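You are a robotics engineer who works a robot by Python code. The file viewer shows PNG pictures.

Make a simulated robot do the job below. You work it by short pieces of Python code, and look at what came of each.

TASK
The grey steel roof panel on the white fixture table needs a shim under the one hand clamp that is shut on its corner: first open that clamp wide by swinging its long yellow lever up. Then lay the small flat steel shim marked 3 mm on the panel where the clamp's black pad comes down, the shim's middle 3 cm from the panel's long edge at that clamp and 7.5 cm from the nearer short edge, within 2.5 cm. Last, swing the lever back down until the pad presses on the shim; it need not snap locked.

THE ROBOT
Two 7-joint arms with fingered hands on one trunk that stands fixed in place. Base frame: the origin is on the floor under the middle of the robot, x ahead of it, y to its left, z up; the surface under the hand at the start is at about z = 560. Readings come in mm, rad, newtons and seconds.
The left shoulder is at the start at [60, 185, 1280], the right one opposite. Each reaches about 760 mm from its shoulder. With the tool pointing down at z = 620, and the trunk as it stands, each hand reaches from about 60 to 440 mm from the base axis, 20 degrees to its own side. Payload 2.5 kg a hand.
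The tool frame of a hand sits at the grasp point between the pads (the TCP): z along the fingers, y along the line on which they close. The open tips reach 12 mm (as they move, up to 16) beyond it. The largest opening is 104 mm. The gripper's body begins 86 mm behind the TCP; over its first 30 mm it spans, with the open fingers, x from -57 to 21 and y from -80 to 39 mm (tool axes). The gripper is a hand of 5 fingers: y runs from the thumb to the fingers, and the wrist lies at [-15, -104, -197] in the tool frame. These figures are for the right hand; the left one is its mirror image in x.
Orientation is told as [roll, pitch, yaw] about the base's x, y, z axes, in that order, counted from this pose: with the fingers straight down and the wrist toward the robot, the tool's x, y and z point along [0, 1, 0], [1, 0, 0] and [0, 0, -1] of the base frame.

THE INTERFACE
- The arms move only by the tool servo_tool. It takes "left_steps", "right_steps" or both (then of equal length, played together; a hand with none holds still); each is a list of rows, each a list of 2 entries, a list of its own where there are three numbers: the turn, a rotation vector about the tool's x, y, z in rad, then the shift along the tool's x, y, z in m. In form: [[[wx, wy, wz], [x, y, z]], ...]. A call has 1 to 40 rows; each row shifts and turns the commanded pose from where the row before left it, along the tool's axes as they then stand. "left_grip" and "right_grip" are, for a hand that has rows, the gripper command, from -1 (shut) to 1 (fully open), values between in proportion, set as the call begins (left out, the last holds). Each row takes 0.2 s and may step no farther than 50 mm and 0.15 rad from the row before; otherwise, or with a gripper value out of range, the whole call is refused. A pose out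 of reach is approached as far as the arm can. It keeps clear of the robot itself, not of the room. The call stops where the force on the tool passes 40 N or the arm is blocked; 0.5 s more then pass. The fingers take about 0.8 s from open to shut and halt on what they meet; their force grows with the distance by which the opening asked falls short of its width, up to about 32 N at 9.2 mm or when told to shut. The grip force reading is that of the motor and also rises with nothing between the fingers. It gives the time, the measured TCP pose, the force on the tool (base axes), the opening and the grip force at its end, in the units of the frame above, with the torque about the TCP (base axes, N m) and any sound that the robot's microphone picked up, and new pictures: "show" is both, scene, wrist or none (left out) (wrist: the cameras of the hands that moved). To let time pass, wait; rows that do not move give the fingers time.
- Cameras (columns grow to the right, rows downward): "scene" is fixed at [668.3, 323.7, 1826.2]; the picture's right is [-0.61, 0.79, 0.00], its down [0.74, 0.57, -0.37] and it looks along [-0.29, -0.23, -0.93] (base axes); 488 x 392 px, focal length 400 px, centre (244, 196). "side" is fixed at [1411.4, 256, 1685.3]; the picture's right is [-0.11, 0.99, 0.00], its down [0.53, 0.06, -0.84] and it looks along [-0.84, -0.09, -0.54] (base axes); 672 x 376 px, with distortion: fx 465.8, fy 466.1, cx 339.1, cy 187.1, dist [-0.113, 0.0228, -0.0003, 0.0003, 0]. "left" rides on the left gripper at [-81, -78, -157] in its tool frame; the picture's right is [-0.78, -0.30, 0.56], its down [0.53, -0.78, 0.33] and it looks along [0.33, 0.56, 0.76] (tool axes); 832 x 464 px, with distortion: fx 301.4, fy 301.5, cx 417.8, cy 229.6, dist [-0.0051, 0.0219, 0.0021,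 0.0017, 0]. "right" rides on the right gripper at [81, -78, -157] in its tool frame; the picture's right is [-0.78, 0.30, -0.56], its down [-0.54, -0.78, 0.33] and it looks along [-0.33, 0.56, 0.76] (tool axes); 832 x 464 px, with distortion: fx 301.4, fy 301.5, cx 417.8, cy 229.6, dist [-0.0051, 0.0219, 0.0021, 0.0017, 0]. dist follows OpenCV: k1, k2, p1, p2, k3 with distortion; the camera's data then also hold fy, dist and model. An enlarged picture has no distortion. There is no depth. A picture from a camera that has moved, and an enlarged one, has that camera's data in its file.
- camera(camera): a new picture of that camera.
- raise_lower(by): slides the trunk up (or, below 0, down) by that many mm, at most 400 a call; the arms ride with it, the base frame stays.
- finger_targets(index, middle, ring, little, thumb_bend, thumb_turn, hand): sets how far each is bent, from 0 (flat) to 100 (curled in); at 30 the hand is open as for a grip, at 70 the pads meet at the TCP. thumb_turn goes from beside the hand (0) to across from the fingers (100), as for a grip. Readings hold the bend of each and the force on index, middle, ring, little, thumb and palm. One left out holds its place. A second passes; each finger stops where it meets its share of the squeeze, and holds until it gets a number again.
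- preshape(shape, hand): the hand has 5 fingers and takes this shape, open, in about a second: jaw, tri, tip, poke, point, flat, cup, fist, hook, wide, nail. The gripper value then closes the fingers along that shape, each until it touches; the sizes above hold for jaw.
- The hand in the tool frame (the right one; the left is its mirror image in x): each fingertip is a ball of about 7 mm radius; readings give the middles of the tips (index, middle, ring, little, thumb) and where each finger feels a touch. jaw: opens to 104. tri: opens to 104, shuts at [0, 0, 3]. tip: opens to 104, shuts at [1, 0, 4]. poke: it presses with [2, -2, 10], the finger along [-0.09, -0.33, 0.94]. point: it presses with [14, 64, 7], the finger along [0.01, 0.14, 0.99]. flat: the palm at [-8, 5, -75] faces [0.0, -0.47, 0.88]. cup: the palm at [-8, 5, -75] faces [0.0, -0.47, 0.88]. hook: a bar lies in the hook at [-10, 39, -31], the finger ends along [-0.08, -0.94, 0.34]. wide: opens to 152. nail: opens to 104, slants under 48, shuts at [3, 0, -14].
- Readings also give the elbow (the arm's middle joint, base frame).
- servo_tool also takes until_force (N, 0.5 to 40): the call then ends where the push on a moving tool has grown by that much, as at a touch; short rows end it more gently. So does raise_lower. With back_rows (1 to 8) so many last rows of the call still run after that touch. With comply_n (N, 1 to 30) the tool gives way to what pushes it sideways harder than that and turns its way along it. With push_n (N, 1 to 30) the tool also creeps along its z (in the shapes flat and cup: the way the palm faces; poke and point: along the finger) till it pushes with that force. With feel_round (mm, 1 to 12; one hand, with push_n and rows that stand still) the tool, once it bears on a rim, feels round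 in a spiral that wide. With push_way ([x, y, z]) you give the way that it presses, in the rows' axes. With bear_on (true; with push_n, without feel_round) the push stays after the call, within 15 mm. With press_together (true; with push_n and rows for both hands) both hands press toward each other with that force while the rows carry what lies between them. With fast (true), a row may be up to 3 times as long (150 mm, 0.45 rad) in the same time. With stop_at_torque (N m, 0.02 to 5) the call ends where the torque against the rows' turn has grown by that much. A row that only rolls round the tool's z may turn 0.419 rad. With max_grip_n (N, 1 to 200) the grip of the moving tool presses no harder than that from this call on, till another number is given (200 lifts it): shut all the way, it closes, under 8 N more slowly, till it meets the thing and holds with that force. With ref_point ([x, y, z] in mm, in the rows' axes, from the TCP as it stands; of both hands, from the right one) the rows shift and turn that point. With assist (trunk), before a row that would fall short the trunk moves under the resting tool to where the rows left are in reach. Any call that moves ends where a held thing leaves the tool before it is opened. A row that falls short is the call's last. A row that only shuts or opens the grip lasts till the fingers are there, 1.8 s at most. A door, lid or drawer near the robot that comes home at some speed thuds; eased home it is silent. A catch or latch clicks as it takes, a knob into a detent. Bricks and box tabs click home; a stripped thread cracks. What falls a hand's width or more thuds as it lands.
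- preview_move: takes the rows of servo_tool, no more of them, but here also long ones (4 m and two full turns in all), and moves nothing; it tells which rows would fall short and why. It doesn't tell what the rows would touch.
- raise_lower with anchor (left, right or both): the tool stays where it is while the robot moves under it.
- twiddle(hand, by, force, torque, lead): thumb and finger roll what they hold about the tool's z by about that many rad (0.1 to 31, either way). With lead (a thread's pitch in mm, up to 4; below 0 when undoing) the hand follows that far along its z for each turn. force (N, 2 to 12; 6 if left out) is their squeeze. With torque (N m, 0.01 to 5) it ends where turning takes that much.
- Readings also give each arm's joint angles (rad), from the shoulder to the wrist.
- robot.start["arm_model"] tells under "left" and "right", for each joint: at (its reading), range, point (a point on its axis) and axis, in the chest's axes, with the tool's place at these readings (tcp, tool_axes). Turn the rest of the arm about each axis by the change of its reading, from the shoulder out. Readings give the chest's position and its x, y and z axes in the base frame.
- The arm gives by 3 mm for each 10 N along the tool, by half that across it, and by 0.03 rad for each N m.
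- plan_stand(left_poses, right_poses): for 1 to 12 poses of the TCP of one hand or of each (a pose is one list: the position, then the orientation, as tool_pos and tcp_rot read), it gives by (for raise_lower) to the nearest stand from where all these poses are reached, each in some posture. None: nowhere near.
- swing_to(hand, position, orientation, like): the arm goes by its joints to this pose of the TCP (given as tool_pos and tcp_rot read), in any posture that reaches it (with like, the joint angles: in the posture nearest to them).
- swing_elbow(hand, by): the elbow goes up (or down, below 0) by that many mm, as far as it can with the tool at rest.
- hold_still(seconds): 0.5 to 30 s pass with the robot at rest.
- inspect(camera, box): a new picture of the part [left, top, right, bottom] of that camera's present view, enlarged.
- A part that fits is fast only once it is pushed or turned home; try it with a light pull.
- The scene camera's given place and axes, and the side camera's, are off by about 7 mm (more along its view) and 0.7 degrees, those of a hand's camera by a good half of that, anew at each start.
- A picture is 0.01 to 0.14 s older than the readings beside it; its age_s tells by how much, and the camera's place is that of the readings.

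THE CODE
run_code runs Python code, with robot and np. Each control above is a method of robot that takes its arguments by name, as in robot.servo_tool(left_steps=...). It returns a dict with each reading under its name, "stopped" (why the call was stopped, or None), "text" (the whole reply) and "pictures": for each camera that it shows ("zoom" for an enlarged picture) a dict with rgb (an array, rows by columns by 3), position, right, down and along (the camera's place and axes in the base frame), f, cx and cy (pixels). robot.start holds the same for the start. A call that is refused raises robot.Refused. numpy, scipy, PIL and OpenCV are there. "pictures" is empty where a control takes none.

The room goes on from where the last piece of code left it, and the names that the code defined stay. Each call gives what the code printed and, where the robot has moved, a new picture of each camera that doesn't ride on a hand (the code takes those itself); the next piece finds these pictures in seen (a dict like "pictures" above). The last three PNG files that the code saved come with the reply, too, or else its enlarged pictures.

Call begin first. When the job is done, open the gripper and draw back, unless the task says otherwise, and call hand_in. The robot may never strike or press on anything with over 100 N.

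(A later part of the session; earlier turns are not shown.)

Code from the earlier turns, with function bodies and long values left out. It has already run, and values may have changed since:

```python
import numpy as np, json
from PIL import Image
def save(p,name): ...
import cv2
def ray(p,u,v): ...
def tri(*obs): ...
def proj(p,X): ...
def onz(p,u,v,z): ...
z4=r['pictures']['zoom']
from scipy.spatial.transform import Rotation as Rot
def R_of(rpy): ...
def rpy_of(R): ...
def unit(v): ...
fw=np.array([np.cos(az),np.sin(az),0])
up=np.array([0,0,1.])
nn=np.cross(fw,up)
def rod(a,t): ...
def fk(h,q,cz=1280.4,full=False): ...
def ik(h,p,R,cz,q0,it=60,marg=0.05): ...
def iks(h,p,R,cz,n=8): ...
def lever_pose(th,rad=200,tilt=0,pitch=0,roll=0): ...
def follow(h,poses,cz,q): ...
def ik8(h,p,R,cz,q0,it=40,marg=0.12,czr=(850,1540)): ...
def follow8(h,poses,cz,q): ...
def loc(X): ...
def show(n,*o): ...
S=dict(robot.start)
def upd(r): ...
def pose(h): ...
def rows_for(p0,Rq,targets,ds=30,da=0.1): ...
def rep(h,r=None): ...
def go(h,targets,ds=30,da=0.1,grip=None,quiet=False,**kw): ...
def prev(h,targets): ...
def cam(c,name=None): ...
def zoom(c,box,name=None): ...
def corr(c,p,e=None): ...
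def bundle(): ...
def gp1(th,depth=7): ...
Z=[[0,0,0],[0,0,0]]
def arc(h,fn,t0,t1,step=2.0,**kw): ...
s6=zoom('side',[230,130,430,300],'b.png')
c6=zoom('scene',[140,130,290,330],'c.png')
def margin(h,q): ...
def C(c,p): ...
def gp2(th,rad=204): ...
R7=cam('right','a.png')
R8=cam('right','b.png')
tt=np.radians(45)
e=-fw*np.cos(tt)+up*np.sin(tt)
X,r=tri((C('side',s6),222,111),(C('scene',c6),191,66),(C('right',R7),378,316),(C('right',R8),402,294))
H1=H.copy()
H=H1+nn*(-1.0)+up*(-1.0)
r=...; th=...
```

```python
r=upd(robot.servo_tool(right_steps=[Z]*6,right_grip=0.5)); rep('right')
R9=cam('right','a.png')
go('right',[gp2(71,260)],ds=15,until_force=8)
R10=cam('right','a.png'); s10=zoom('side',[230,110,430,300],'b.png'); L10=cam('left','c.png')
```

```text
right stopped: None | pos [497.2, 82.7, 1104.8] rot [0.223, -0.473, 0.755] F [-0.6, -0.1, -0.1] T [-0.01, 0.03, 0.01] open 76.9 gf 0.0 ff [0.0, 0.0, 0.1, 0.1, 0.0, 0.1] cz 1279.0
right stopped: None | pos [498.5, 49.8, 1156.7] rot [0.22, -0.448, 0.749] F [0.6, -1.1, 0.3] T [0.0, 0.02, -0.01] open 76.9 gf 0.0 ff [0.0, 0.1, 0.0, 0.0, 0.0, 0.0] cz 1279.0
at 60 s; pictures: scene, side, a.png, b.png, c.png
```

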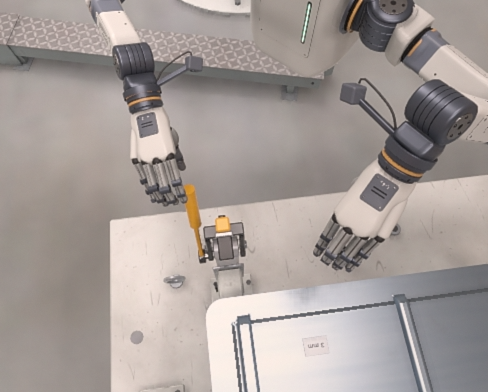

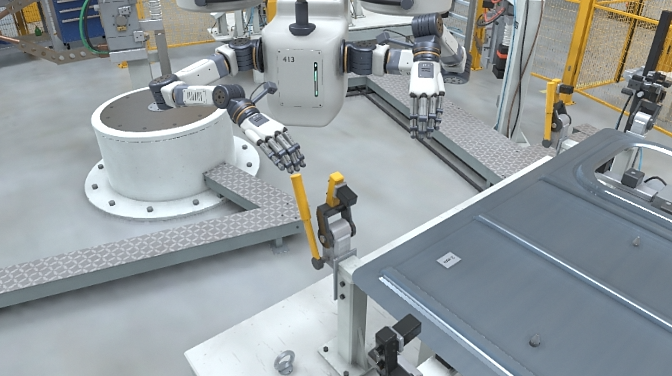

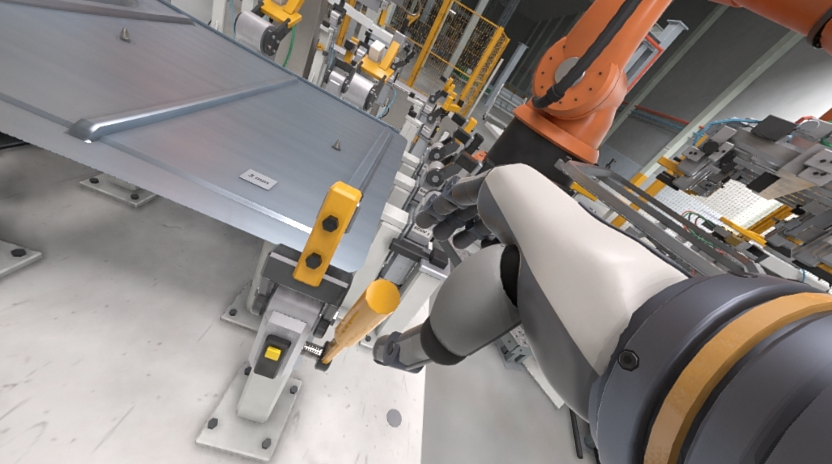

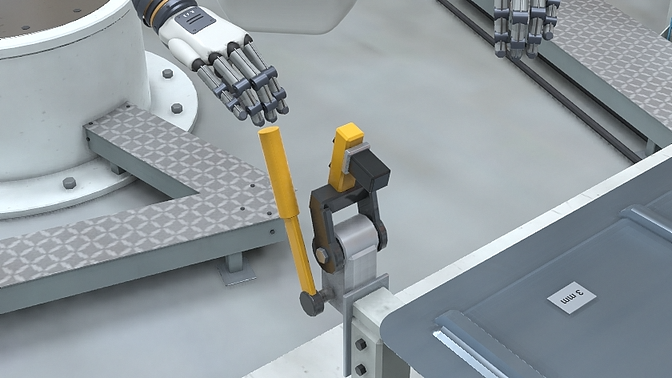

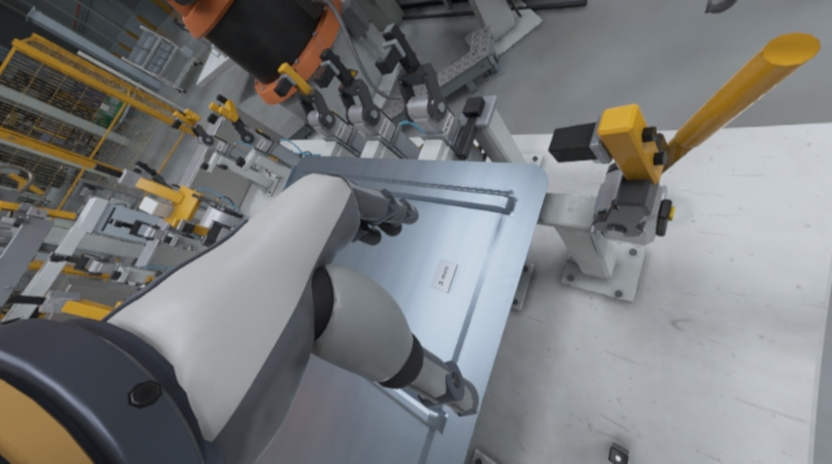

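```python
X,r=tri((C('side',s10),269,130),(C('right',R10),382,297),(C('left',L10),791,49)); l=loc(X); print(X,r,l,np.degrees(np.arctan2(l[2],-l[0])),np.hypot(l[0],l[2]))
b1,r1=tri((C('right',R10),313,261),(C('left',L10),660,158)); b2,r2=tri((C('right',R10),330,223),(C('left',L10),651,134)); print(loc(b1),r1,loc(b2),r2)
X,r=tri((C('side',s10),349,131),(C('right',R10),346,190),(C('left',L10),618,119)); print(loc(X),r)
# far clamp lever angle: its plane is unknown, compare in picture
a=zoom('side',[500,55,640,165],'a.png')
```

```text
[ 495.3   59.6 1124.5] [1.7, 1.9, 1.9] [-79.9  -0.3 214.7] 69.58739152138986 229.0853552717851
[-28.1 -58.8 172.3] [0.6, 0.6] [-20.9 -59.3 212. ] [0.2, 0.2]
[  2.3 -57.6 231.6] [2.8, 3.2, 1.0]
at 60 s; pictures: a.png
```

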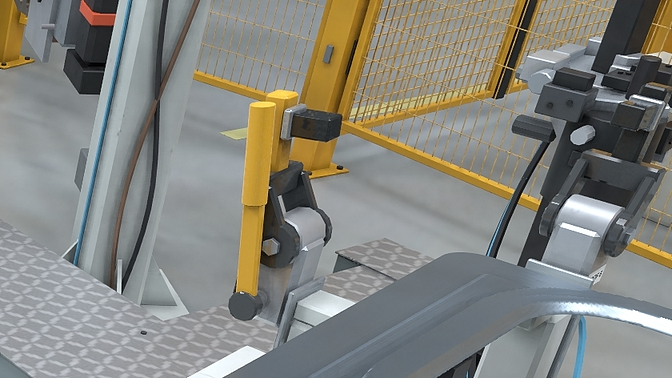

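```python
H=H1+up*(-1.0)
for prm in [(30,-15,0),(40,-20,0),(30,-15,20),(45,-25,20),(60,-30,30)]:
    print(prm)
    prev('right',[lever_pose(70,270,*prm)]+[lever_pose(t,200,*prm) for t in (70,80,90,97)])
```

```text
(30, -15, 0)
7 every row is in reach
right fingertips at the last pose, as now bent (base frame): [[602.0, 166.0, 1113.0], [611.0, 155.0, 1104.0], [622.0, 144.0, 1100.0], [635.0, 128.0, 1105.0], [532.0, 105.0, 1101.0]]
(40, -20, 0)
8 every row is in reach
right fingertips at the last pose, as now bent (base frame): [[604.0, 163.0, 1116.0], [613.0, 153.0, 1105.0], [622.0, 141.0, 1098.0], [634.0, 124.0, 1099.0], [530.0, 109.0, 1099.0]]
(30, -15, 20)
8 every row is in reach
right fingertips at the last pose, as now bent (base frame): [[611.0, 154.0, 1113.0], [617.0, 140.0, 1105.0], [623.0, 125.0, 1102.0], [630.0, 106.0, 1107.0], [525.0, 120.0, 1101.0]]
(45, -25, 20)
10 every row is in reach
right fingertips at the last pose, as now bent (base frame): [[613.0, 146.0, 1119.0], [617.0, 134.0, 1107.0], [622.0, 120.0, 1100.0], [626.0, 100.0, 1100.0], [524.0, 129.0, 1097.0]]
(60, -30, 30)
11 right hand would fall short: row 11 (row 11: joint 5 at its end (1 is at the shoulder); short by 18.0 mm and 0.087 rad; another posture of the arm reaches the last pose; with assist the robot looks for a place from which the rows are in reach)
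right fingertips at the last pose, as now bent (base frame): [[615.0, 131.0, 1120.0], [616.0, 122.0, 1106.0], [617.0, 109.0, 1095.0], [615.0, 90.0, 1090.0], [525.0, 143.0, 1098.0]]
at 60 s; pictures: scene, side
```

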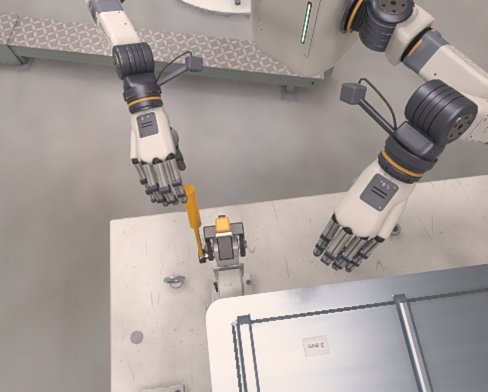

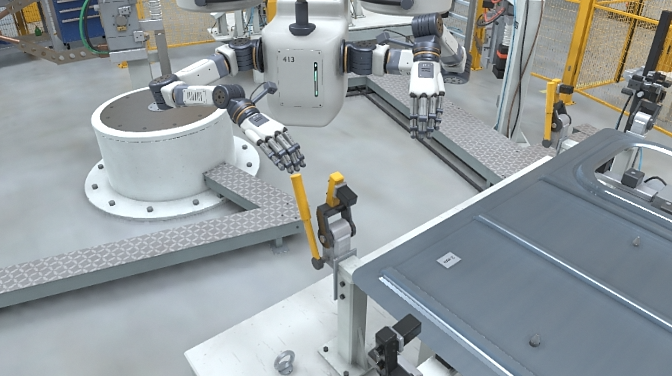

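```python
def gp3(th,rad=200):
    p,R=lever_pose(th,rad,40,-12,10); return p-R[:,2]*2,R
r=prev('right',[gp3(69.5,270)]+[gp3(t) for t in (69.5,80,90,95,80,60,45)])
if 'every row' in r['text']:
    go('right',[gp3(69.5,265)])
    go('right',[gp3(69.5)],ds=10,until_force=6)
    r=upd(robot.servo_tool(right_steps=[Z]*7,right_grip=-1,max_grip_n=16)); rep('right'); print(S['right_fingertips'],S['right_touch'])
cam('right','a.png'); zoom('side',[230,110,430,300],'b.png')
```

```text
14 every row is in reach
right fingertips at the last pose, as now bent (base frame): [[476.0, 27.0, 1090.0], [489.0, 22.0, 1081.0], [502.0, 14.0, 1074.0], [513.0, -3.0, 1071.0], [424.0, 7.0, 1015.0]]
right stopped: None | pos [487.2, 48.2, 1159.8] rot [0.828, -0.493, 0.436] F [-0.6, 0.0, 0.0] T [-0.01, -0.01, 0.0] open 76.9 gf 0.2 ff [0.0, 0.0, 0.0, 0.1, 0.1, 0.0] cz 1279.0
right stopped: None | pos [497.6, 60.4, 1114.4] rot [0.83, -0.502, 0.437] F [0.4, -0.1, 0.0] T [-0.01, -0.01, 0.0] open 76.9 gf 0.0 ff [0.1, 0.0, 0.0, 0.0, 0.0, 0.0] cz 1279.2
right stopped: None | pos [497.3, 60.0, 1114.4] rot [0.827, -0.501, 0.435] F [-0.7, -1.1, -0.7] T [-0.04, 0.05, -0.01] open 17.6 gf 16.5 ff [8.2, 4.3, 0.0, 0.0, 14.8, 0.0] cz 1279.2
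[[7.3, 16.9, 4.0], [-11.0, 14.0, 3.5], [-26.1, 9.6, 0.2], [-43.4, 11.8, -11.0], [1.4, -19.5, 2.5]] [[5.5, 12.4, 2.7], [-8.5, 9.9, 4.3], None, None, [-0.3, -14.2, 4.6]]
at 68 s; pictures: scene, side, a.png, b.png
```

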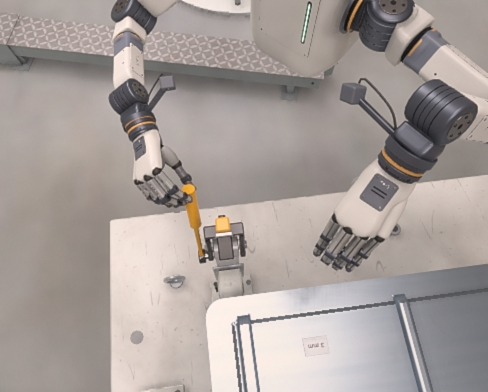

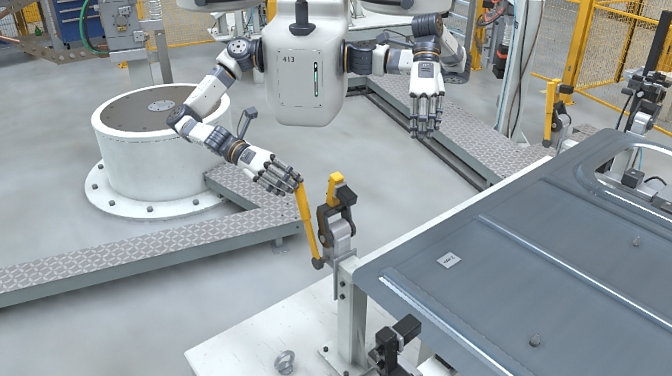

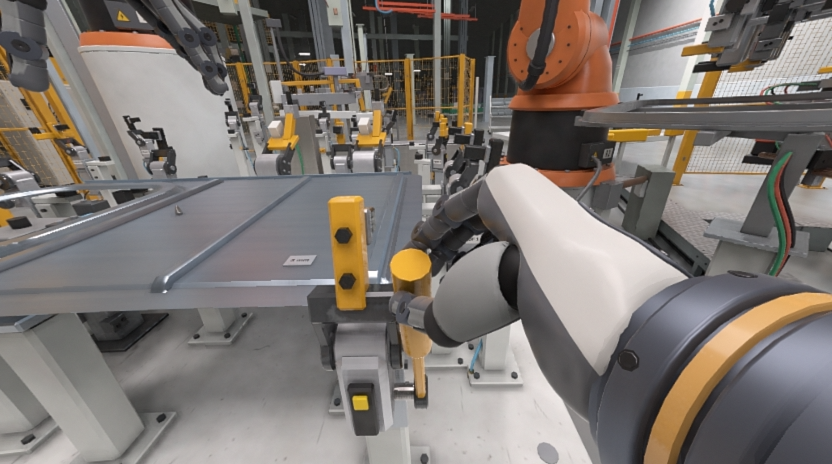

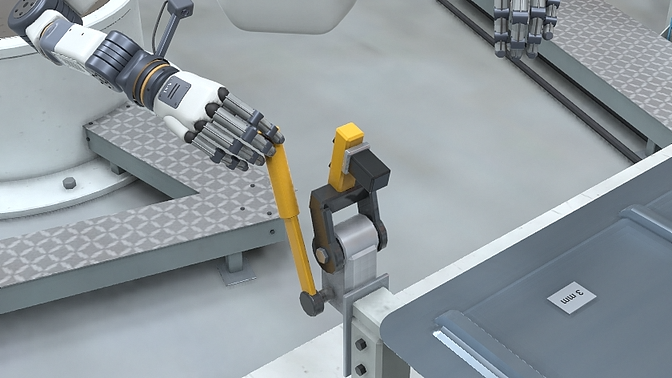

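```python
p,R=gp3(69.5); print(p,rpy_of(R)); print(pose('right')[0],S['right_tcp_rot'],S['right_joint angles']); print(H,loc(pose('right')[0])); print(r['text'])
```

```text
[ 503.21   64.06 1098.32] [ 0.83 -0.5   0.43]
[ 497.3   60.  1114.4] [0.827, -0.501, 0.435] [0.833, 0.586, -0.929, 1.667, -1.566, 0.461, -3.018]
[552.7 115.2 909.8] [-78.2  -0.1 204.6]
t: 68.1
left_tool_pos: [419.5, 330.1, 1240.2]
left_tcp_rot: [0.003, -0.003, 0.001]
left_wrist_force: [0.7, -0.5, -0.2]
left_mean force: [-0.03, -0.01, 0.14]
left_torque: [0.02, -0.06, 0.03]
left_opening: 103.7
left_finger_force: 0.0
left_shape: jaw
left_bend: [30.0, 30.0, 30.0, 30.0, 33.0, 97.0]
left_finger forces: [0.0, 0.2, 0.0, 0.1, 0.0, 0.1]
left_fingertips: [[-6.2, 59.3, 2.8], [11.0, 59.3, 4.2], [28.4, 59.6, 0.1], [42.5, 56.6, -19.4], [-0.6, -59.0, 2.2]]
left_joint angles: [1.475, 1.374, -0.843, 1.906, 1.44, -1.607, 0.476]
left_elbow: [127.5, 446.1, 1287.4]
right_tool_pos: [497.3, 60.0, 1114.4]
right_tcp_rot: [0.827, -0.501, 0.435]
right_wrist_force: [-0.7, -1.1, -0.7]
right_mean force: [-0.34, -0.37, -0.04]
right_torque: [-0.04, 0.05, -0.01]
right_opening: 17.6
right_finger_force: 16.5
right_shape: jaw
right_bend: [63.0, 65.0, 69.0, 68.0, 61.0, 100.0]
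right_finger forces: [8.2, 4.3, 0.0, 0.0, 14.8, 0.0]
right_fingertips: [[7.3, 16.9, 4.0], [-11.0, 14.0, 3.5], [-26.1, 9.6, 0.2], [-43.4, 11.8, -11.0], [1.4, -19.5, 2.5]]
right_touch: [[5.5, 12.4, 2.7], [-8.5, 9.9, 4.3], -, -, [-0.3, -14.2, 4.6]]
right_joint angles: [0.833, 0.586, -0.929, 1.667, -1.566, 0.461, -3.018]
right_elbow: [242.1, -316.7, 1130.2]
right joints allow a turn about the tool's z of: [0.0, 0.0]
trunk travel left (down, up): [-675.0, 265.0]
chest position: [0.8, -0.4, 1279.2]
chest axes: [[1.0, 0.0, 0.0], [0.0, 1.0, 0.0001], [0.0, -0.0001, 1.0]]
at 68 s; pictures: none, as the robot has not moved
```

```python
def rigid(h):
    p0,R0_=pose(h)
    def fn(d):
        Rr=Rot.from_rotvec(-nn*np.radians(d)).as_matrix()
        return H+Rr@(p0-H),Rr@R0_
    return fn
fn=rigid('right'); print(loc(fn(10)[0]))
prev('right',[fn(d) for d in range(2,26,2)])
# joint 7 along the self-motion
q=np.array(S['right_joint angles']); p,R=pose('right')
for d in (-0.4,-0.2,0.2,0.4,0.6):
    pp,RR,P_,A_=fk('right',q,1279,True);J=np.r_[np.cross(A_,pp-P_).T/300,A_.T];n=np.linalg.svd(J)[2][-1];n*=np.sign(n[6])
    q2,e=ik('right',p,R,1279,q+d*n,marg=-0.5);print(d,q2,fk('right',q2,1279,True)[2][3])
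```

```text
[-41.5  -0.1 215.1]
12 every row is in reach
right fingertips at the last pose, as now bent (base frame): [[574.0, 139.0, 1131.0], [579.0, 126.0, 1120.0], [582.0, 112.0, 1112.0], [593.0, 95.0, 1111.0], [545.0, 118.0, 1125.0]]
-0.4 [ 1.    0.67 -1.18  1.68 -1.4   0.29 -3.04] [ 251.94 -338.33 1165.48]
-0.2 [ 0.92  0.64 -1.06  1.68 -1.49  0.37 -3.01] [ 246.51 -331.71 1148.87]
0.2 [ 0.75  0.54 -0.8   1.68 -1.65  0.55 -3.01] [ 233.65 -309.94 1113.15]
0.4 [ 0.68  0.47 -0.68  1.68 -1.72  0.65 -3.03] [ 226.98 -295.   1096.5 ]
0.6 [ 0.62  0.39 -0.57  1.68 -1.78  0.74 -3.06] [ 220.95 -277.5  1081.89]
at 68 s; pictures: scene, side
```

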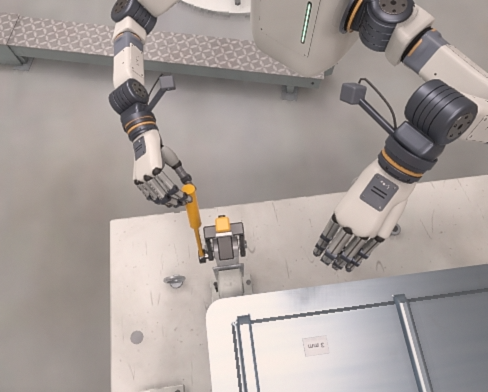

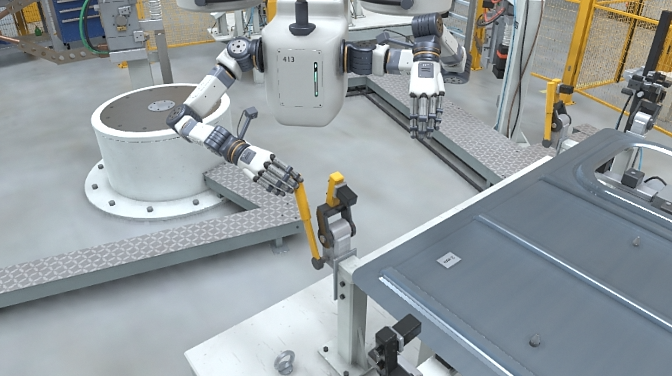

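```python
d0=0
for d in (3,6,9,12,15,18,21):
    r=arc('right',fn,d0,d,1.0); d0=d; print(S['right_joint angles'])
    if r['stopped'] or np.linalg.norm(S['right_wrist_force'])>9.5 or 'short' in r['text']: print(r['text']);break
cam('right','a.png'); zoom('side',[230,110,430,300],'b.png')
```

```text
cmd 3 tcp ang 72.1 rad 219.4 nn 0.1 F tg -5.5 e 1.1 nn 0.2 T [-0.06, 0.01, 0.03] open 17.0 [7.7, 4.0, 0.0, 0.0, 16.4, 0.0] None []
[0.897, 0.557, -0.958, 1.627, -1.607, 0.513, -2.929]
cmd 6 tcp ang 74.9 rad 218.5 nn 0.4 F tg -4.6 e 1.4 nn -0.3 T [-0.06, 0.02, 0.02] open 17.0 [7.8, 4.1, 0.0, 0.0, 16.4, 0.0] None []
[0.962, 0.518, -0.984, 1.576, -1.648, 0.564, -2.85]
cmd 9 tcp ang 78.1 rad 219.1 nn 1.2 F tg -4.4 e -0.2 nn 0.7 T [-0.04, 0.03, 0.01] open 17.0 [7.7, 4.2, 0.0, 0.1, 16.0, 0.0] None []
[1.025, 0.476, -1.011, 1.524, -1.682, 0.618, -2.779]
cmd 12 tcp ang 80.0 rad 218.1 nn 1.3 F tg -11.5 e 2.2 nn 0.9 T [-0.04, 0.05, 0.08] open 16.3 [6.1, 2.7, 0.1, 0.1, 19.2, 0.0] None []
[1.082, 0.429, -1.03, 1.457, -1.681, 0.684, -2.752]
t: 71.8
left_tool_pos: [419.3, 329.1, 1241.0]
left_tcp_rot: [0.005, -0.003, 0.001]
left_wrist_force: [0.8, 0.8, 1.0]
left_torque: [0.02, 0.01, -0.03]
left_opening: 103.7
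left_finger_force: 0.0
left_shape: jaw
left_bend: [30.0, 30.0, 30.0, 30.0, 33.0, 97.0]
left_finger forces: [0.0, 0.0, 0.0, 0.0, 0.0, 0.1]
left_fingertips: [[-6.2, 59.3, 2.8], [11.0, 59.3, 4.2], [28.4, 59.6, 0.1], [42.5, 56.6, -19.4], [-0.6, -59.0, 2.2]]
left_joint angles: [1.475, 1.374, -0.843, 1.906, 1.44, -1.607, 0.476]
left_elbow: [127.5, 446.1, 1287.4]
right_tool_pos: [526.9, 87.5, 1124.6]
right_tcp_rot: [0.754, -0.291, 0.466]
right_wrist_force: [-7.6, -8.9, 0.2]
right_torque: [-0.04, 0.05, 0.08]
right_opening: 16.3
right_finger_force: 16.7
right_shape: jaw
right_bend: [65.0, 67.0, 69.0, 68.0, 61.0, 100.0]
right_finger forces: [6.1, 2.7, 0.1, 0.1, 19.2, 0.0]
right_fingertips: [[6.5, 13.9, 3.8], [-10.7, 12.1, 3.2], [-26.1, 9.6, 0.2], [-43.4, 11.8, -11.0], [0.0, -20.9, 4.1]]
right_touch: [[5.5, 10.2, 2.3], [-9.1, 8.2, 4.5], -, -, [0.2, -15.8, 4.3]]
right_joint angles: [1.082, 0.429, -1.03, 1.457, -1.681, 0.684, -2.752]
right_elbow: [289.3, -281.1, 1170.5]
right joints allow a turn about the tool's z of: [2.094, 0.0]
trunk travel left (down, up): [-675.0, 265.0]
chest position: [-1.4, -0.9, 1279.2]
chest axes: [[1.0, 0.0, 0.001], [0.0, 1.0, 0.0011], [-0.001, -0.0011, 1.0]]
at 72 s; pictures: scene, side, a.png, b.png
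```

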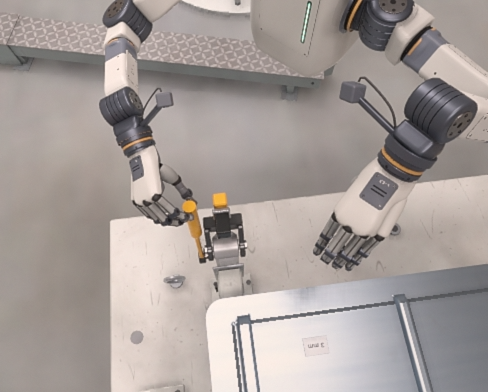

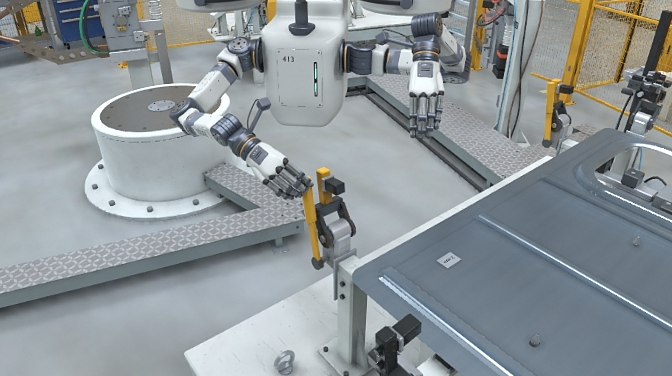

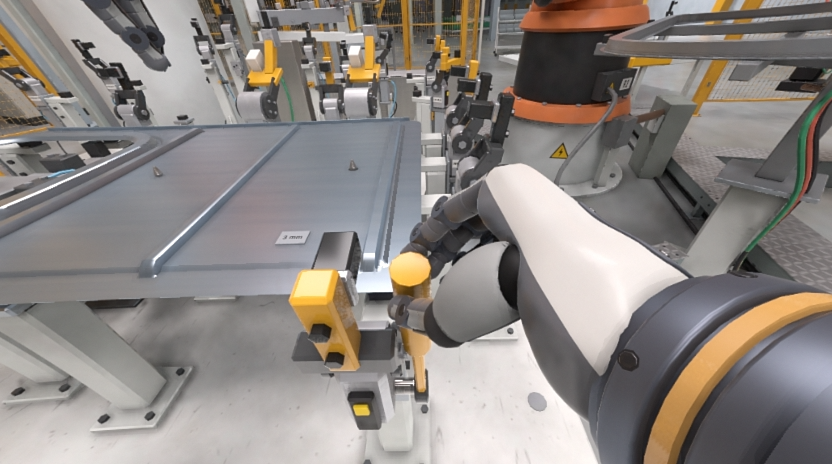

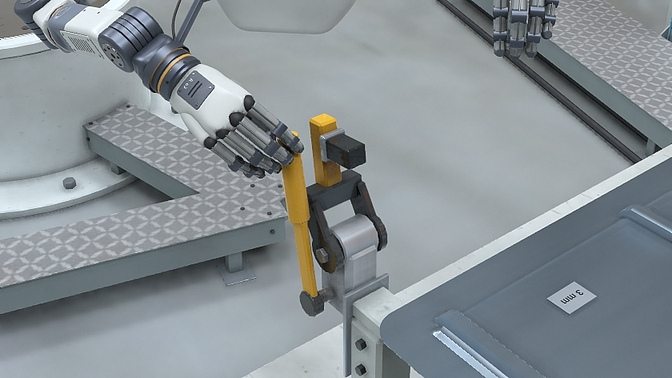

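```python
r=arc('right',fn,12,10.3,1.0)
r=upd(robot.servo_tool(right_steps=[Z]*6,right_grip=0.5)); rep('right')
p,R=pose('right'); tt=np.radians(80); e=-fw*np.cos(tt)+up*np.sin(tt)
go('right',[(p+e*25+nn*25,R),(p+e*60+nn*70-fw*20,R)],ds=15)
R11=cam('right','a.png'); s11=zoom('side',[300,170,480,310],'b.png'); L11=cam('left','c.png')
c11=zoom('scene',[190,270,350,380])
```

```text
cmd 10.3 tcp ang 79.6 rad 219.4 nn 0.8 F tg -1.5 e -1.8 nn -0.4 T [0.0, 0.01, 0.01] open 16.2 [9.1, 4.3, 0.1, 0.0, 14.1, 0.0] None []
right stopped: None | pos [524.8, 87.1, 1125.1] rot [0.768, -0.328, 0.463] F [-0.1, -0.8, 0.1] T [0.01, 0.02, 0.02] open 78.4 gf 0.1 ff [0.0, 0.0, 0.1, 0.0, 0.1, 0.1] cz 1279.4
right stopped: None | pos [552.5, 16.7, 1184.8] rot [0.771, -0.327, 0.462] F [-0.6, -0.7, -0.7] T [0.01, 0.0, -0.01] open 78.4 gf 0.0 ff [0.0, 0.0, 0.1, 0.0, 0.0, 0.0] cz 1279.4
at 77 s; pictures: scene, side, a.png, b.png, c.png
```

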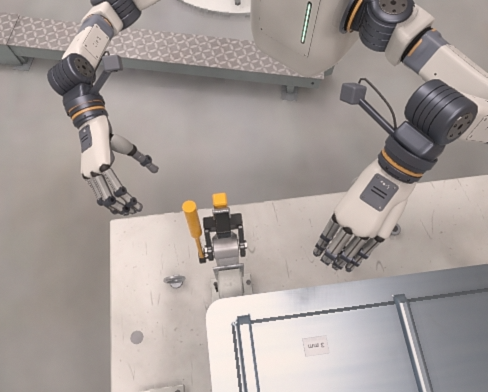

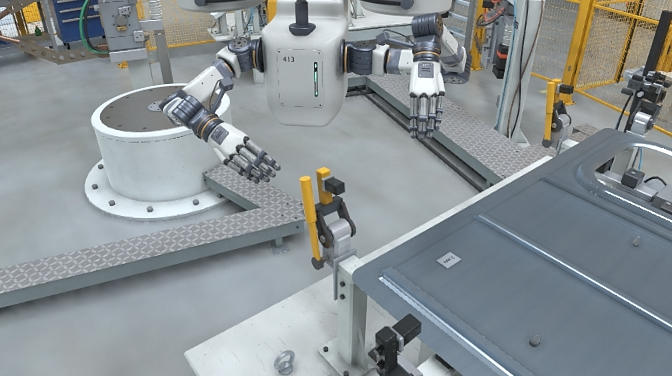

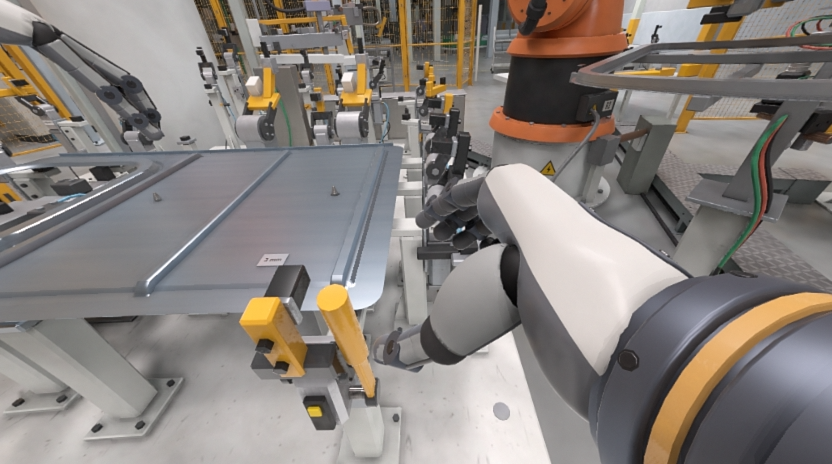

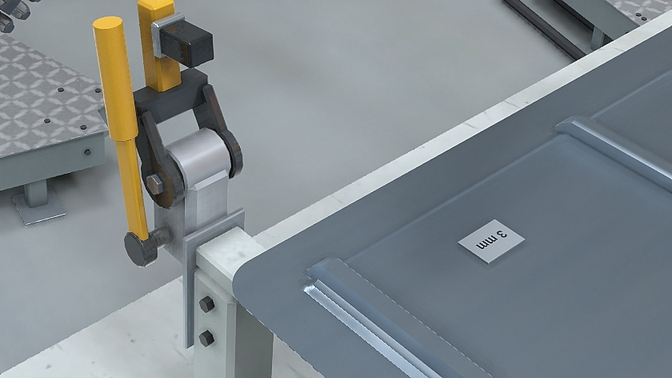

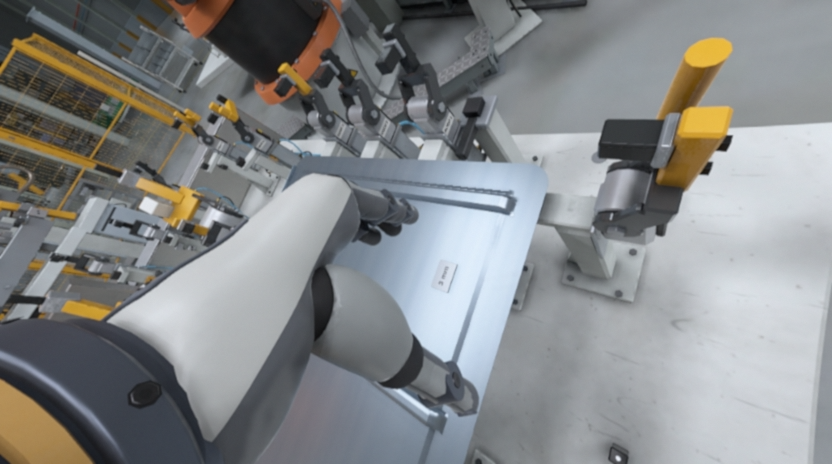

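```python
p,R=pose('right')
go('right',[(np.array([470,-120,1220.]),R_of([0.5,-0.2,0.4]))])
H=H1.copy()
def Wp(f,n,z): return np.array([H1[0],H1[1],0])+f*fw+n*nn+z*up
def rect(p,z,f0=60,f1=280,n0=-280,n1=40,s=3,grid=True):
    # columns: nn from n0 to n1 ; rows: fw from f1 (top) to f0
    N,Fw=np.meshgrid(np.arange(n0,n1,1/s),np.arange(f1,f0,-1/s))
    X=np.array([H1[0],H1[1],0])+Fw[...,None]*fw+N[...,None]*nn+z*up
    d=X-np.array(p['position']);c=np.stack([d@p['right'],d@p['down'],d@p['along']],-1)
    x=c[...,0]/c[...,2];y=c[...,1]/c[...,2]
    if 'dist' in p:
        k1,k2,p1,p2,k3=p['dist'];r2=x*x+y*y;g=1+k1*r2+k2*r2**2
        x,y=x*g+2*p1*x*y+p2*(r2+2*x*x),y*g+p1*(r2+2*y*y)+2*p2*x*y
    im=cv2.remap(np.asarray(p['rgb']).astype(np.uint8),(x*p['f']+p['cx']).astype('f4'),(y*p.get('fy',p['f'])+p['cy']).astype('f4'),cv2.INTER_CUBIC)
    if grid:
        for f in range(int(np.ceil(f0/20))*20,f1,20):
            yy=int((f1-f)*s);cv2.putText(im,str(f),(2,yy+4),0,0.4,(255,0,0),1)
            for n in range(int(np.ceil(n0/20))*20,n1,20):
                xx=int((n-n0)*s);cv2.drawMarker(im,(xx,yy),(255,0,0),0,5,1)
        for n in range(int(np.ceil(n0/20))*20,n1,20): cv2.putText(im,str(n),(int((n-n0)*s)-14,10),0,0.4,(255,0,0),1)
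    return im
def sv(im,n): Image.fromarray(im).save(n)
L12=zoom('left',[400,140,640,330])
sv(rect(C('side',s11),952),'a.png'); sv(rect(C('scene',c11),952),'b.png'); sv(rect(C('left',L12),952),'c.png')
```

```text
right stopped: None | pos [469.0, -119.9, 1219.6] rot [0.493, -0.206, 0.393] F [-0.8, -0.3, 0.5] T [0.0, -0.02, 0.02] open 78.4 gf 0.0 ff [0.0, 0.1, 0.0, 0.0, 0.0, 0.0] cz 1279.4
at 78 s; pictures: scene, side, a.png, b.png, c.png
```

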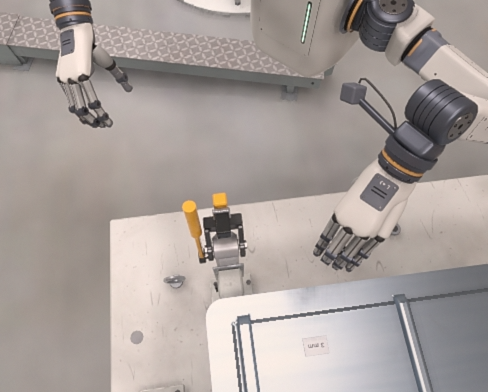

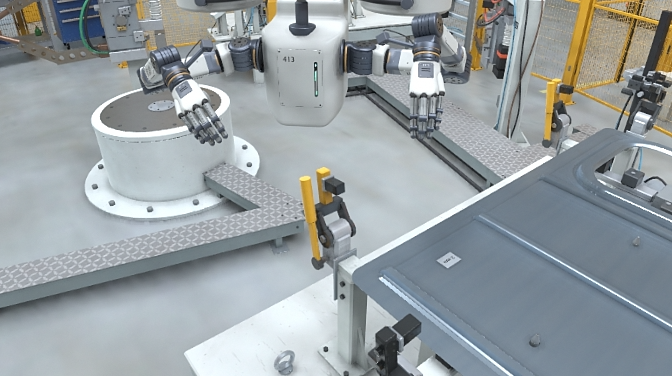

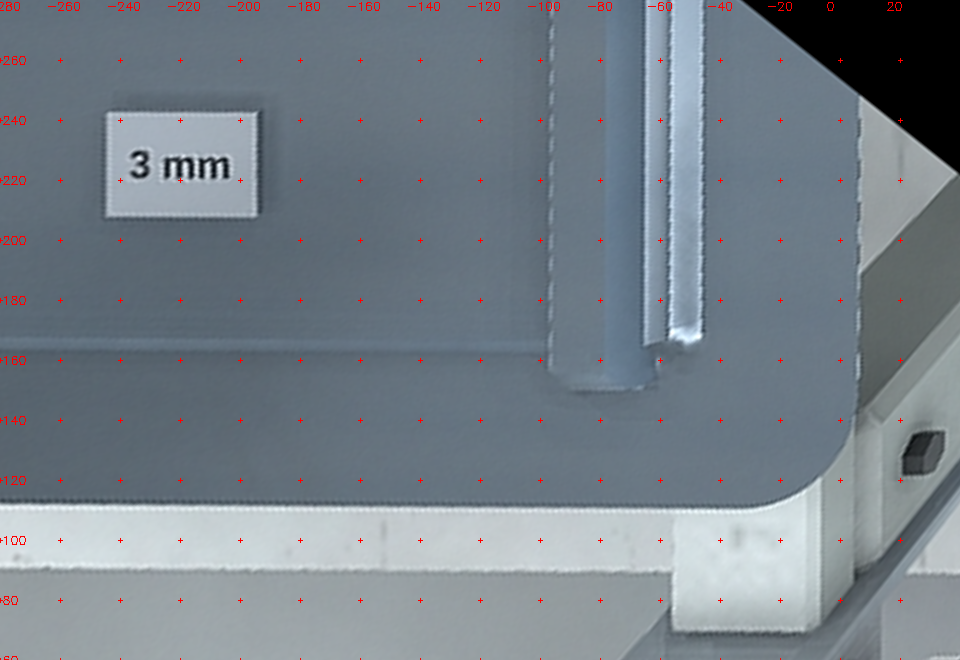

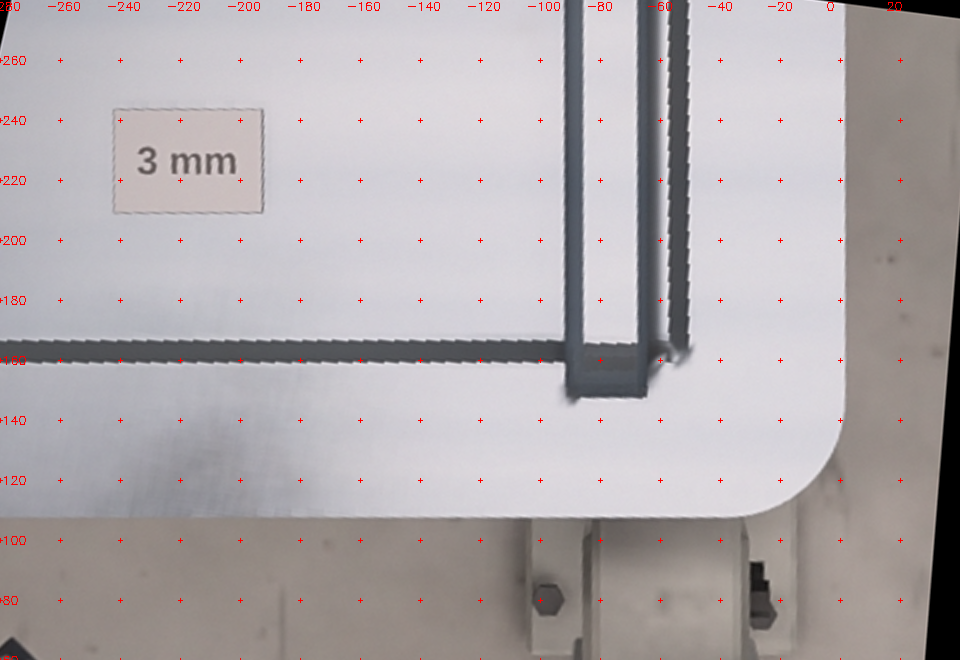

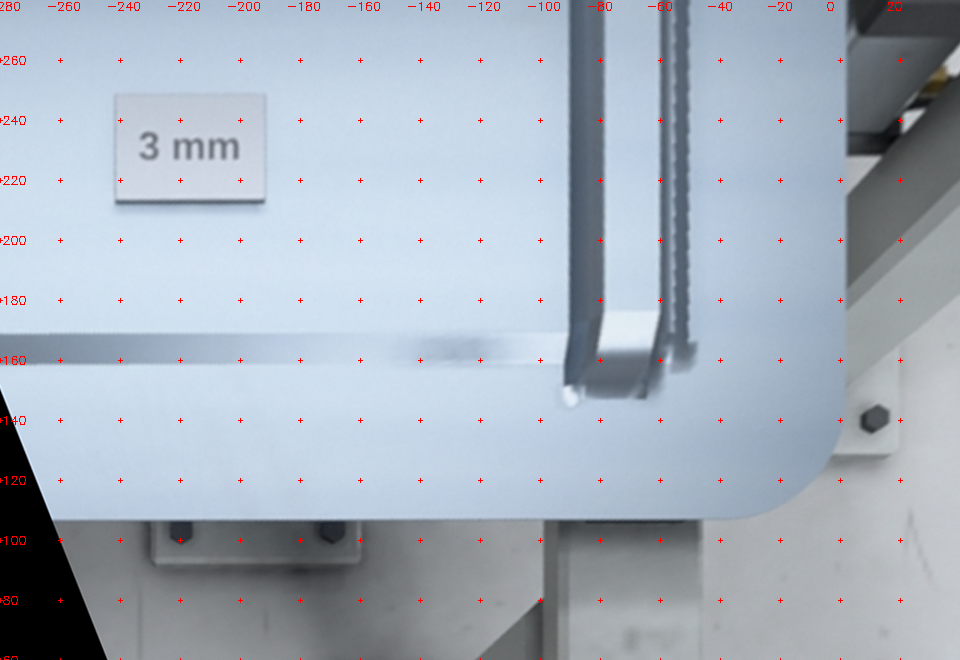

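```python
z4c=C('side',z4)
for z in (946,948,950): print(z,[loc(onz(z4c,u,v,z))[:2] for u,v in [(465,243),(491,260),(521,243)]])
r=upd(robot.preshape(shape='nail',hand='left')); print(S['left_fingertips'],S['left_opening'])
for g in (0.15,-0.05,-0.15,-0.35):
    r=upd(robot.servo_tool(left_steps=[Z]*4,left_grip=g)); print(g,S['left_opening'],S['left_fingertips'],S['left_bend'])
    if g==-0.05: zoom('side',[390,70,480,160],'a.png'); cam('left','b.png')
for nm,f,n,yaw in [('pick45',226,-219,45),('pick-45',226,-219,-45),('mid45',129,-185,45),('mid-45',129,-185,-45),('end-45',129,-66,-45)]:
    ps=[[float(x) for x in list(Wp(f,n,z))+[0,0,np.radians(yaw)]] for z in (948,1000)]
    print(nm,robot.plan_stand(left_poses=ps)['text'])
```

```text
946 [array([120.5, -45.4]), array([141.7, -47.8]), array([142.1, -72.5])]
948 [array([122. , -43.8]), array([143.3, -46.2]), array([143.6, -70.9])]
950 [array([123.7, -42.4]), array([144.7, -44.8]), array([145.1, -69.3])]
[[0.0, 57.3, 2.8], [8.7, -3.1, -43.4], [25.4, -6.7, -52.7], [36.1, -9.2, -54.5], [-0.6, -59.0, 2.2]] 102.2
0.15 60.1 [[0.0, 38.0, -5.1], [9.3, -5.2, -47.1], [25.4, -7.3, -54.2], [37.2, -7.7, -62.5], [-0.1, -38.1, -5.4]] [51.0, 93.0, 95.0, 96.0, 38.0, 100.0]
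-0.05 50.4 [[-0.8, 32.0, -12.2], [9.3, -5.2, -47.1], [25.0, -6.6, -56.4], [37.5, -8.2, -61.8], [-0.6, -32.5, -13.5]] [59.0, 93.0, 96.0, 96.0, 38.0, 100.0]
-0.15 42.9 [[-0.8, 27.9, -14.4], [9.3, -5.2, -47.1], [25.3, -7.4, -54.6], [35.4, -8.7, -61.6], [-1.6, -30.3, -14.7]] [63.0, 93.0, 95.0, 96.0, 40.0, 100.0]
-0.35 33.1 [[-2.0, 24.4, -12.7], [9.3, -5.2, -47.1], [25.3, -7.4, -54.6], [37.2, -8.7, -62.5], [-2.2, -25.1, -15.3]] [68.0, 93.0, 95.0, 96.0, 50.0, 100.0]
pick45 by: -100.0
pick-45 by: None
mid45 by: 0.0
mid-45 by: -100.0
end-45 by: -100.0
at 85 s; pictures: scene, side, a.png, b.png
```

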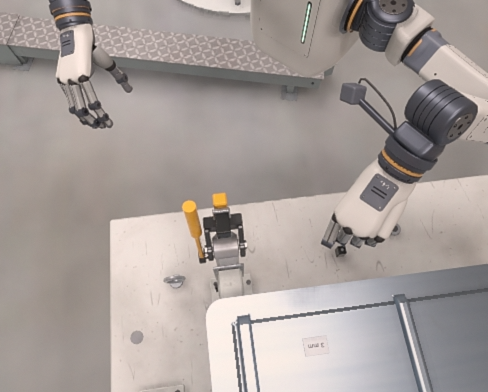

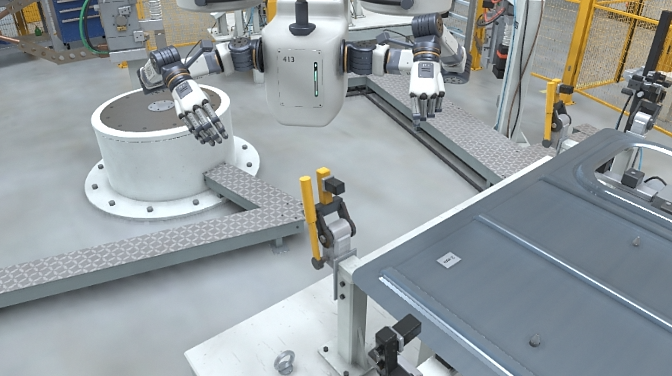

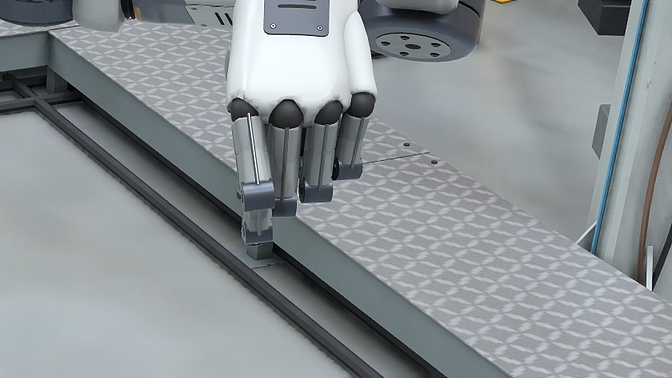

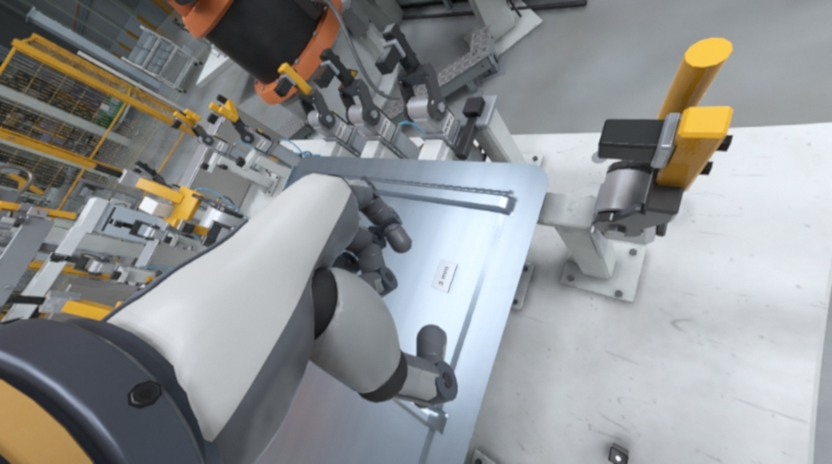

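```python
Ry45=R_of([0,0,np.radians(45)]); Rm45=R_of([0,0,np.radians(-45)])
r=upd(robot.raise_lower(by=-100)); rep('left')
r=prev('left',[(Wp(226,-219,1060),Ry45),(Wp(226,-219,945),Ry45),(Wp(226,-219,990),Ry45),(Wp(129,-185,990),Ry45),(Wp(129,-185,941),Ry45)])
if 'every row' in r['text']:
    go('left',[(Wp(226,-219,1060),Ry45)],grip=-0.1)
    L13=cam('left','a.png')
    go('left',[(Wp(226,-219,985),Ry45)])
    L14=cam('left','b.png'); print(S['left_joint angles'],S['left_fingertips'],S['left_elbow'])
    sv(rect(C('left',L14),955.5,170,290,-290,-150,5),'c.png')
```

```text
left stopped: None | pos [420.1, 330.2, 1140.7] rot [0.003, -0.003, 0.001] F [0.4, -0.8, 0.8] T [0.01, -0.03, 0.0] open 33.1 gf 0.0 ff [0.0, 0.0, 0.0, 0.1, 0.1, 0.0] cz 1181.0
10 every row is in reach
left fingertips at the last pose, as now bent (base frame): [[531.0, 353.0, 953.0], [504.0, 341.0, 987.0], [490.0, 350.0, 995.0], [481.0, 358.0, 1002.0], [496.0, 319.0, 955.0]]
left stopped: None | pos [557.2, 430.2, 1058.9] rot [-0.001, 0.007, 0.786] F [1.1, 0.4, 0.6] T [0.01, -0.03, 0.01] open 46.9 gf 0.0 ff [0.0, 0.0, 0.0, 0.1, 0.0, 0.0] cz 1181.0
left stopped: None | pos [558.3, 430.0, 985.4] rot [0.007, -0.005, 0.785] F [-0.6, 0.8, -0.2] T [-0.01, 0.01, -0.01] open 46.9 gf 0.0 ff [0.0, 0.0, 0.1, 0.0, 0.0, 0.0] cz 1181.0
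[1.25, 0.981, -1.044, 1.262, 0.775, -1.398, 0.99] [[-0.8, 30.0, -13.9], [9.3, -5.2, -47.1], [25.3, -7.4, -54.6], [37.2, -8.7, -62.5], [-0.9, -30.6, -15.3]] [220.1, 401.8, 1138.5]
at 90 s; pictures: scene, side, a.png, b.png, c.png
```

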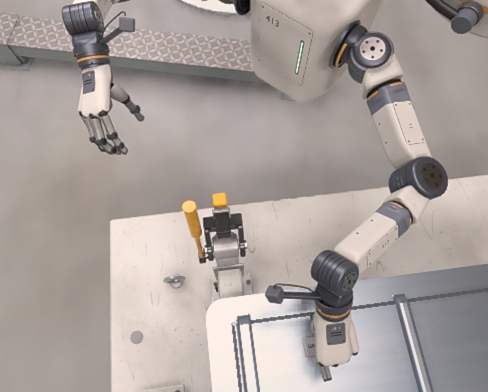

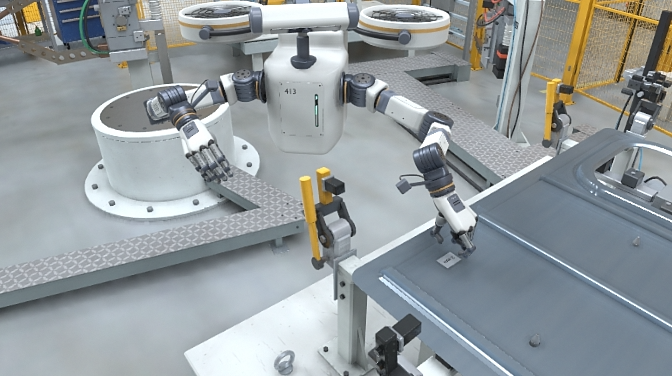

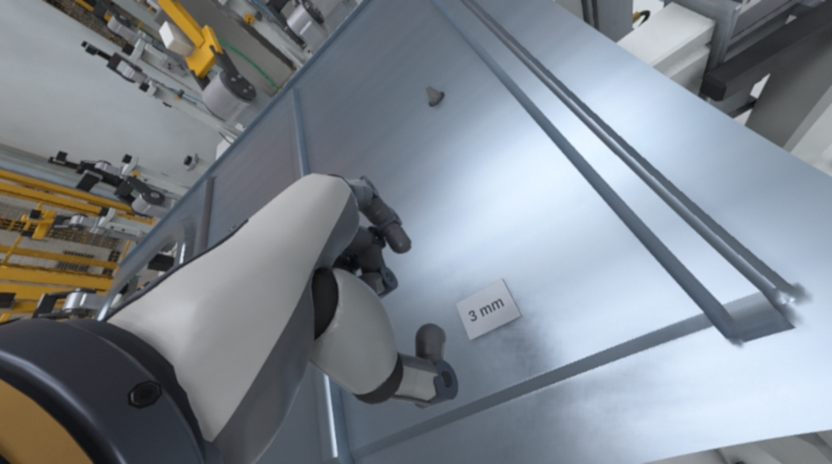

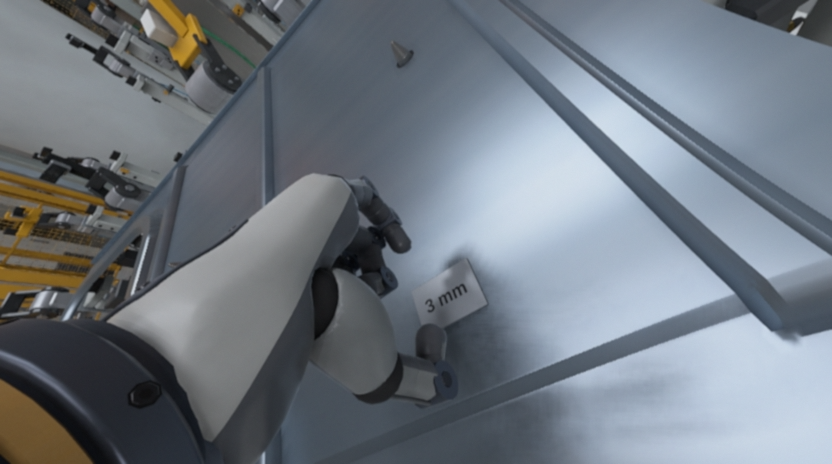

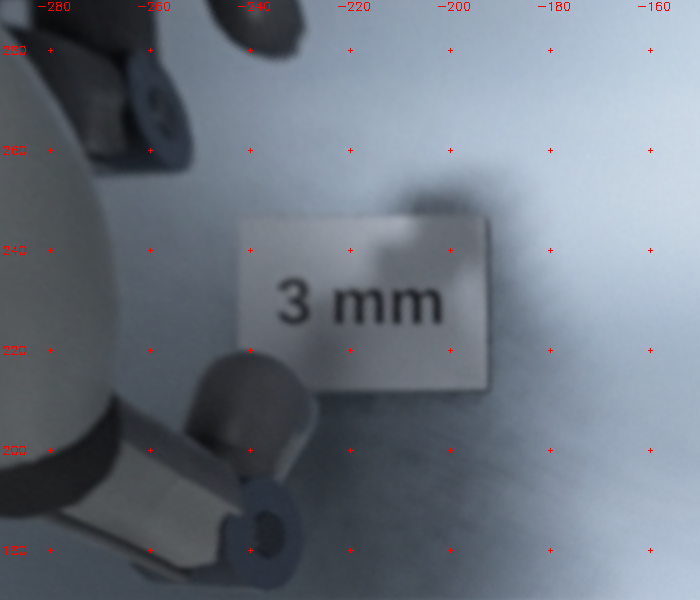

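```python
pp,RR=pose('left'); zz=zoom('left',[360,200,520,380]); im=np.array(zz['rgb']).astype(np.uint8).copy()
for q,col in ((zz,(255,0,0)),(C('left',zz),(0,255,0))):
    for i in (0,4):
        X=pp+RR@np.array(S['left_fingertips'][i]); u=proj(q,X); rad=7*q['f']/((X-q['position'])@q['along'])
        cv2.circle(im,(int(u[0]),int(u[1])),int(rad),col,1)
sv(im,'a.png')
sv(np.hstack([rect(C('left',L13),955.5,190,270,-260,-170,5),rect(L14,955.5,190,270,-260,-170,5)]),'b.png')
```

```text
at 90 s; pictures: a.png, b.png
```

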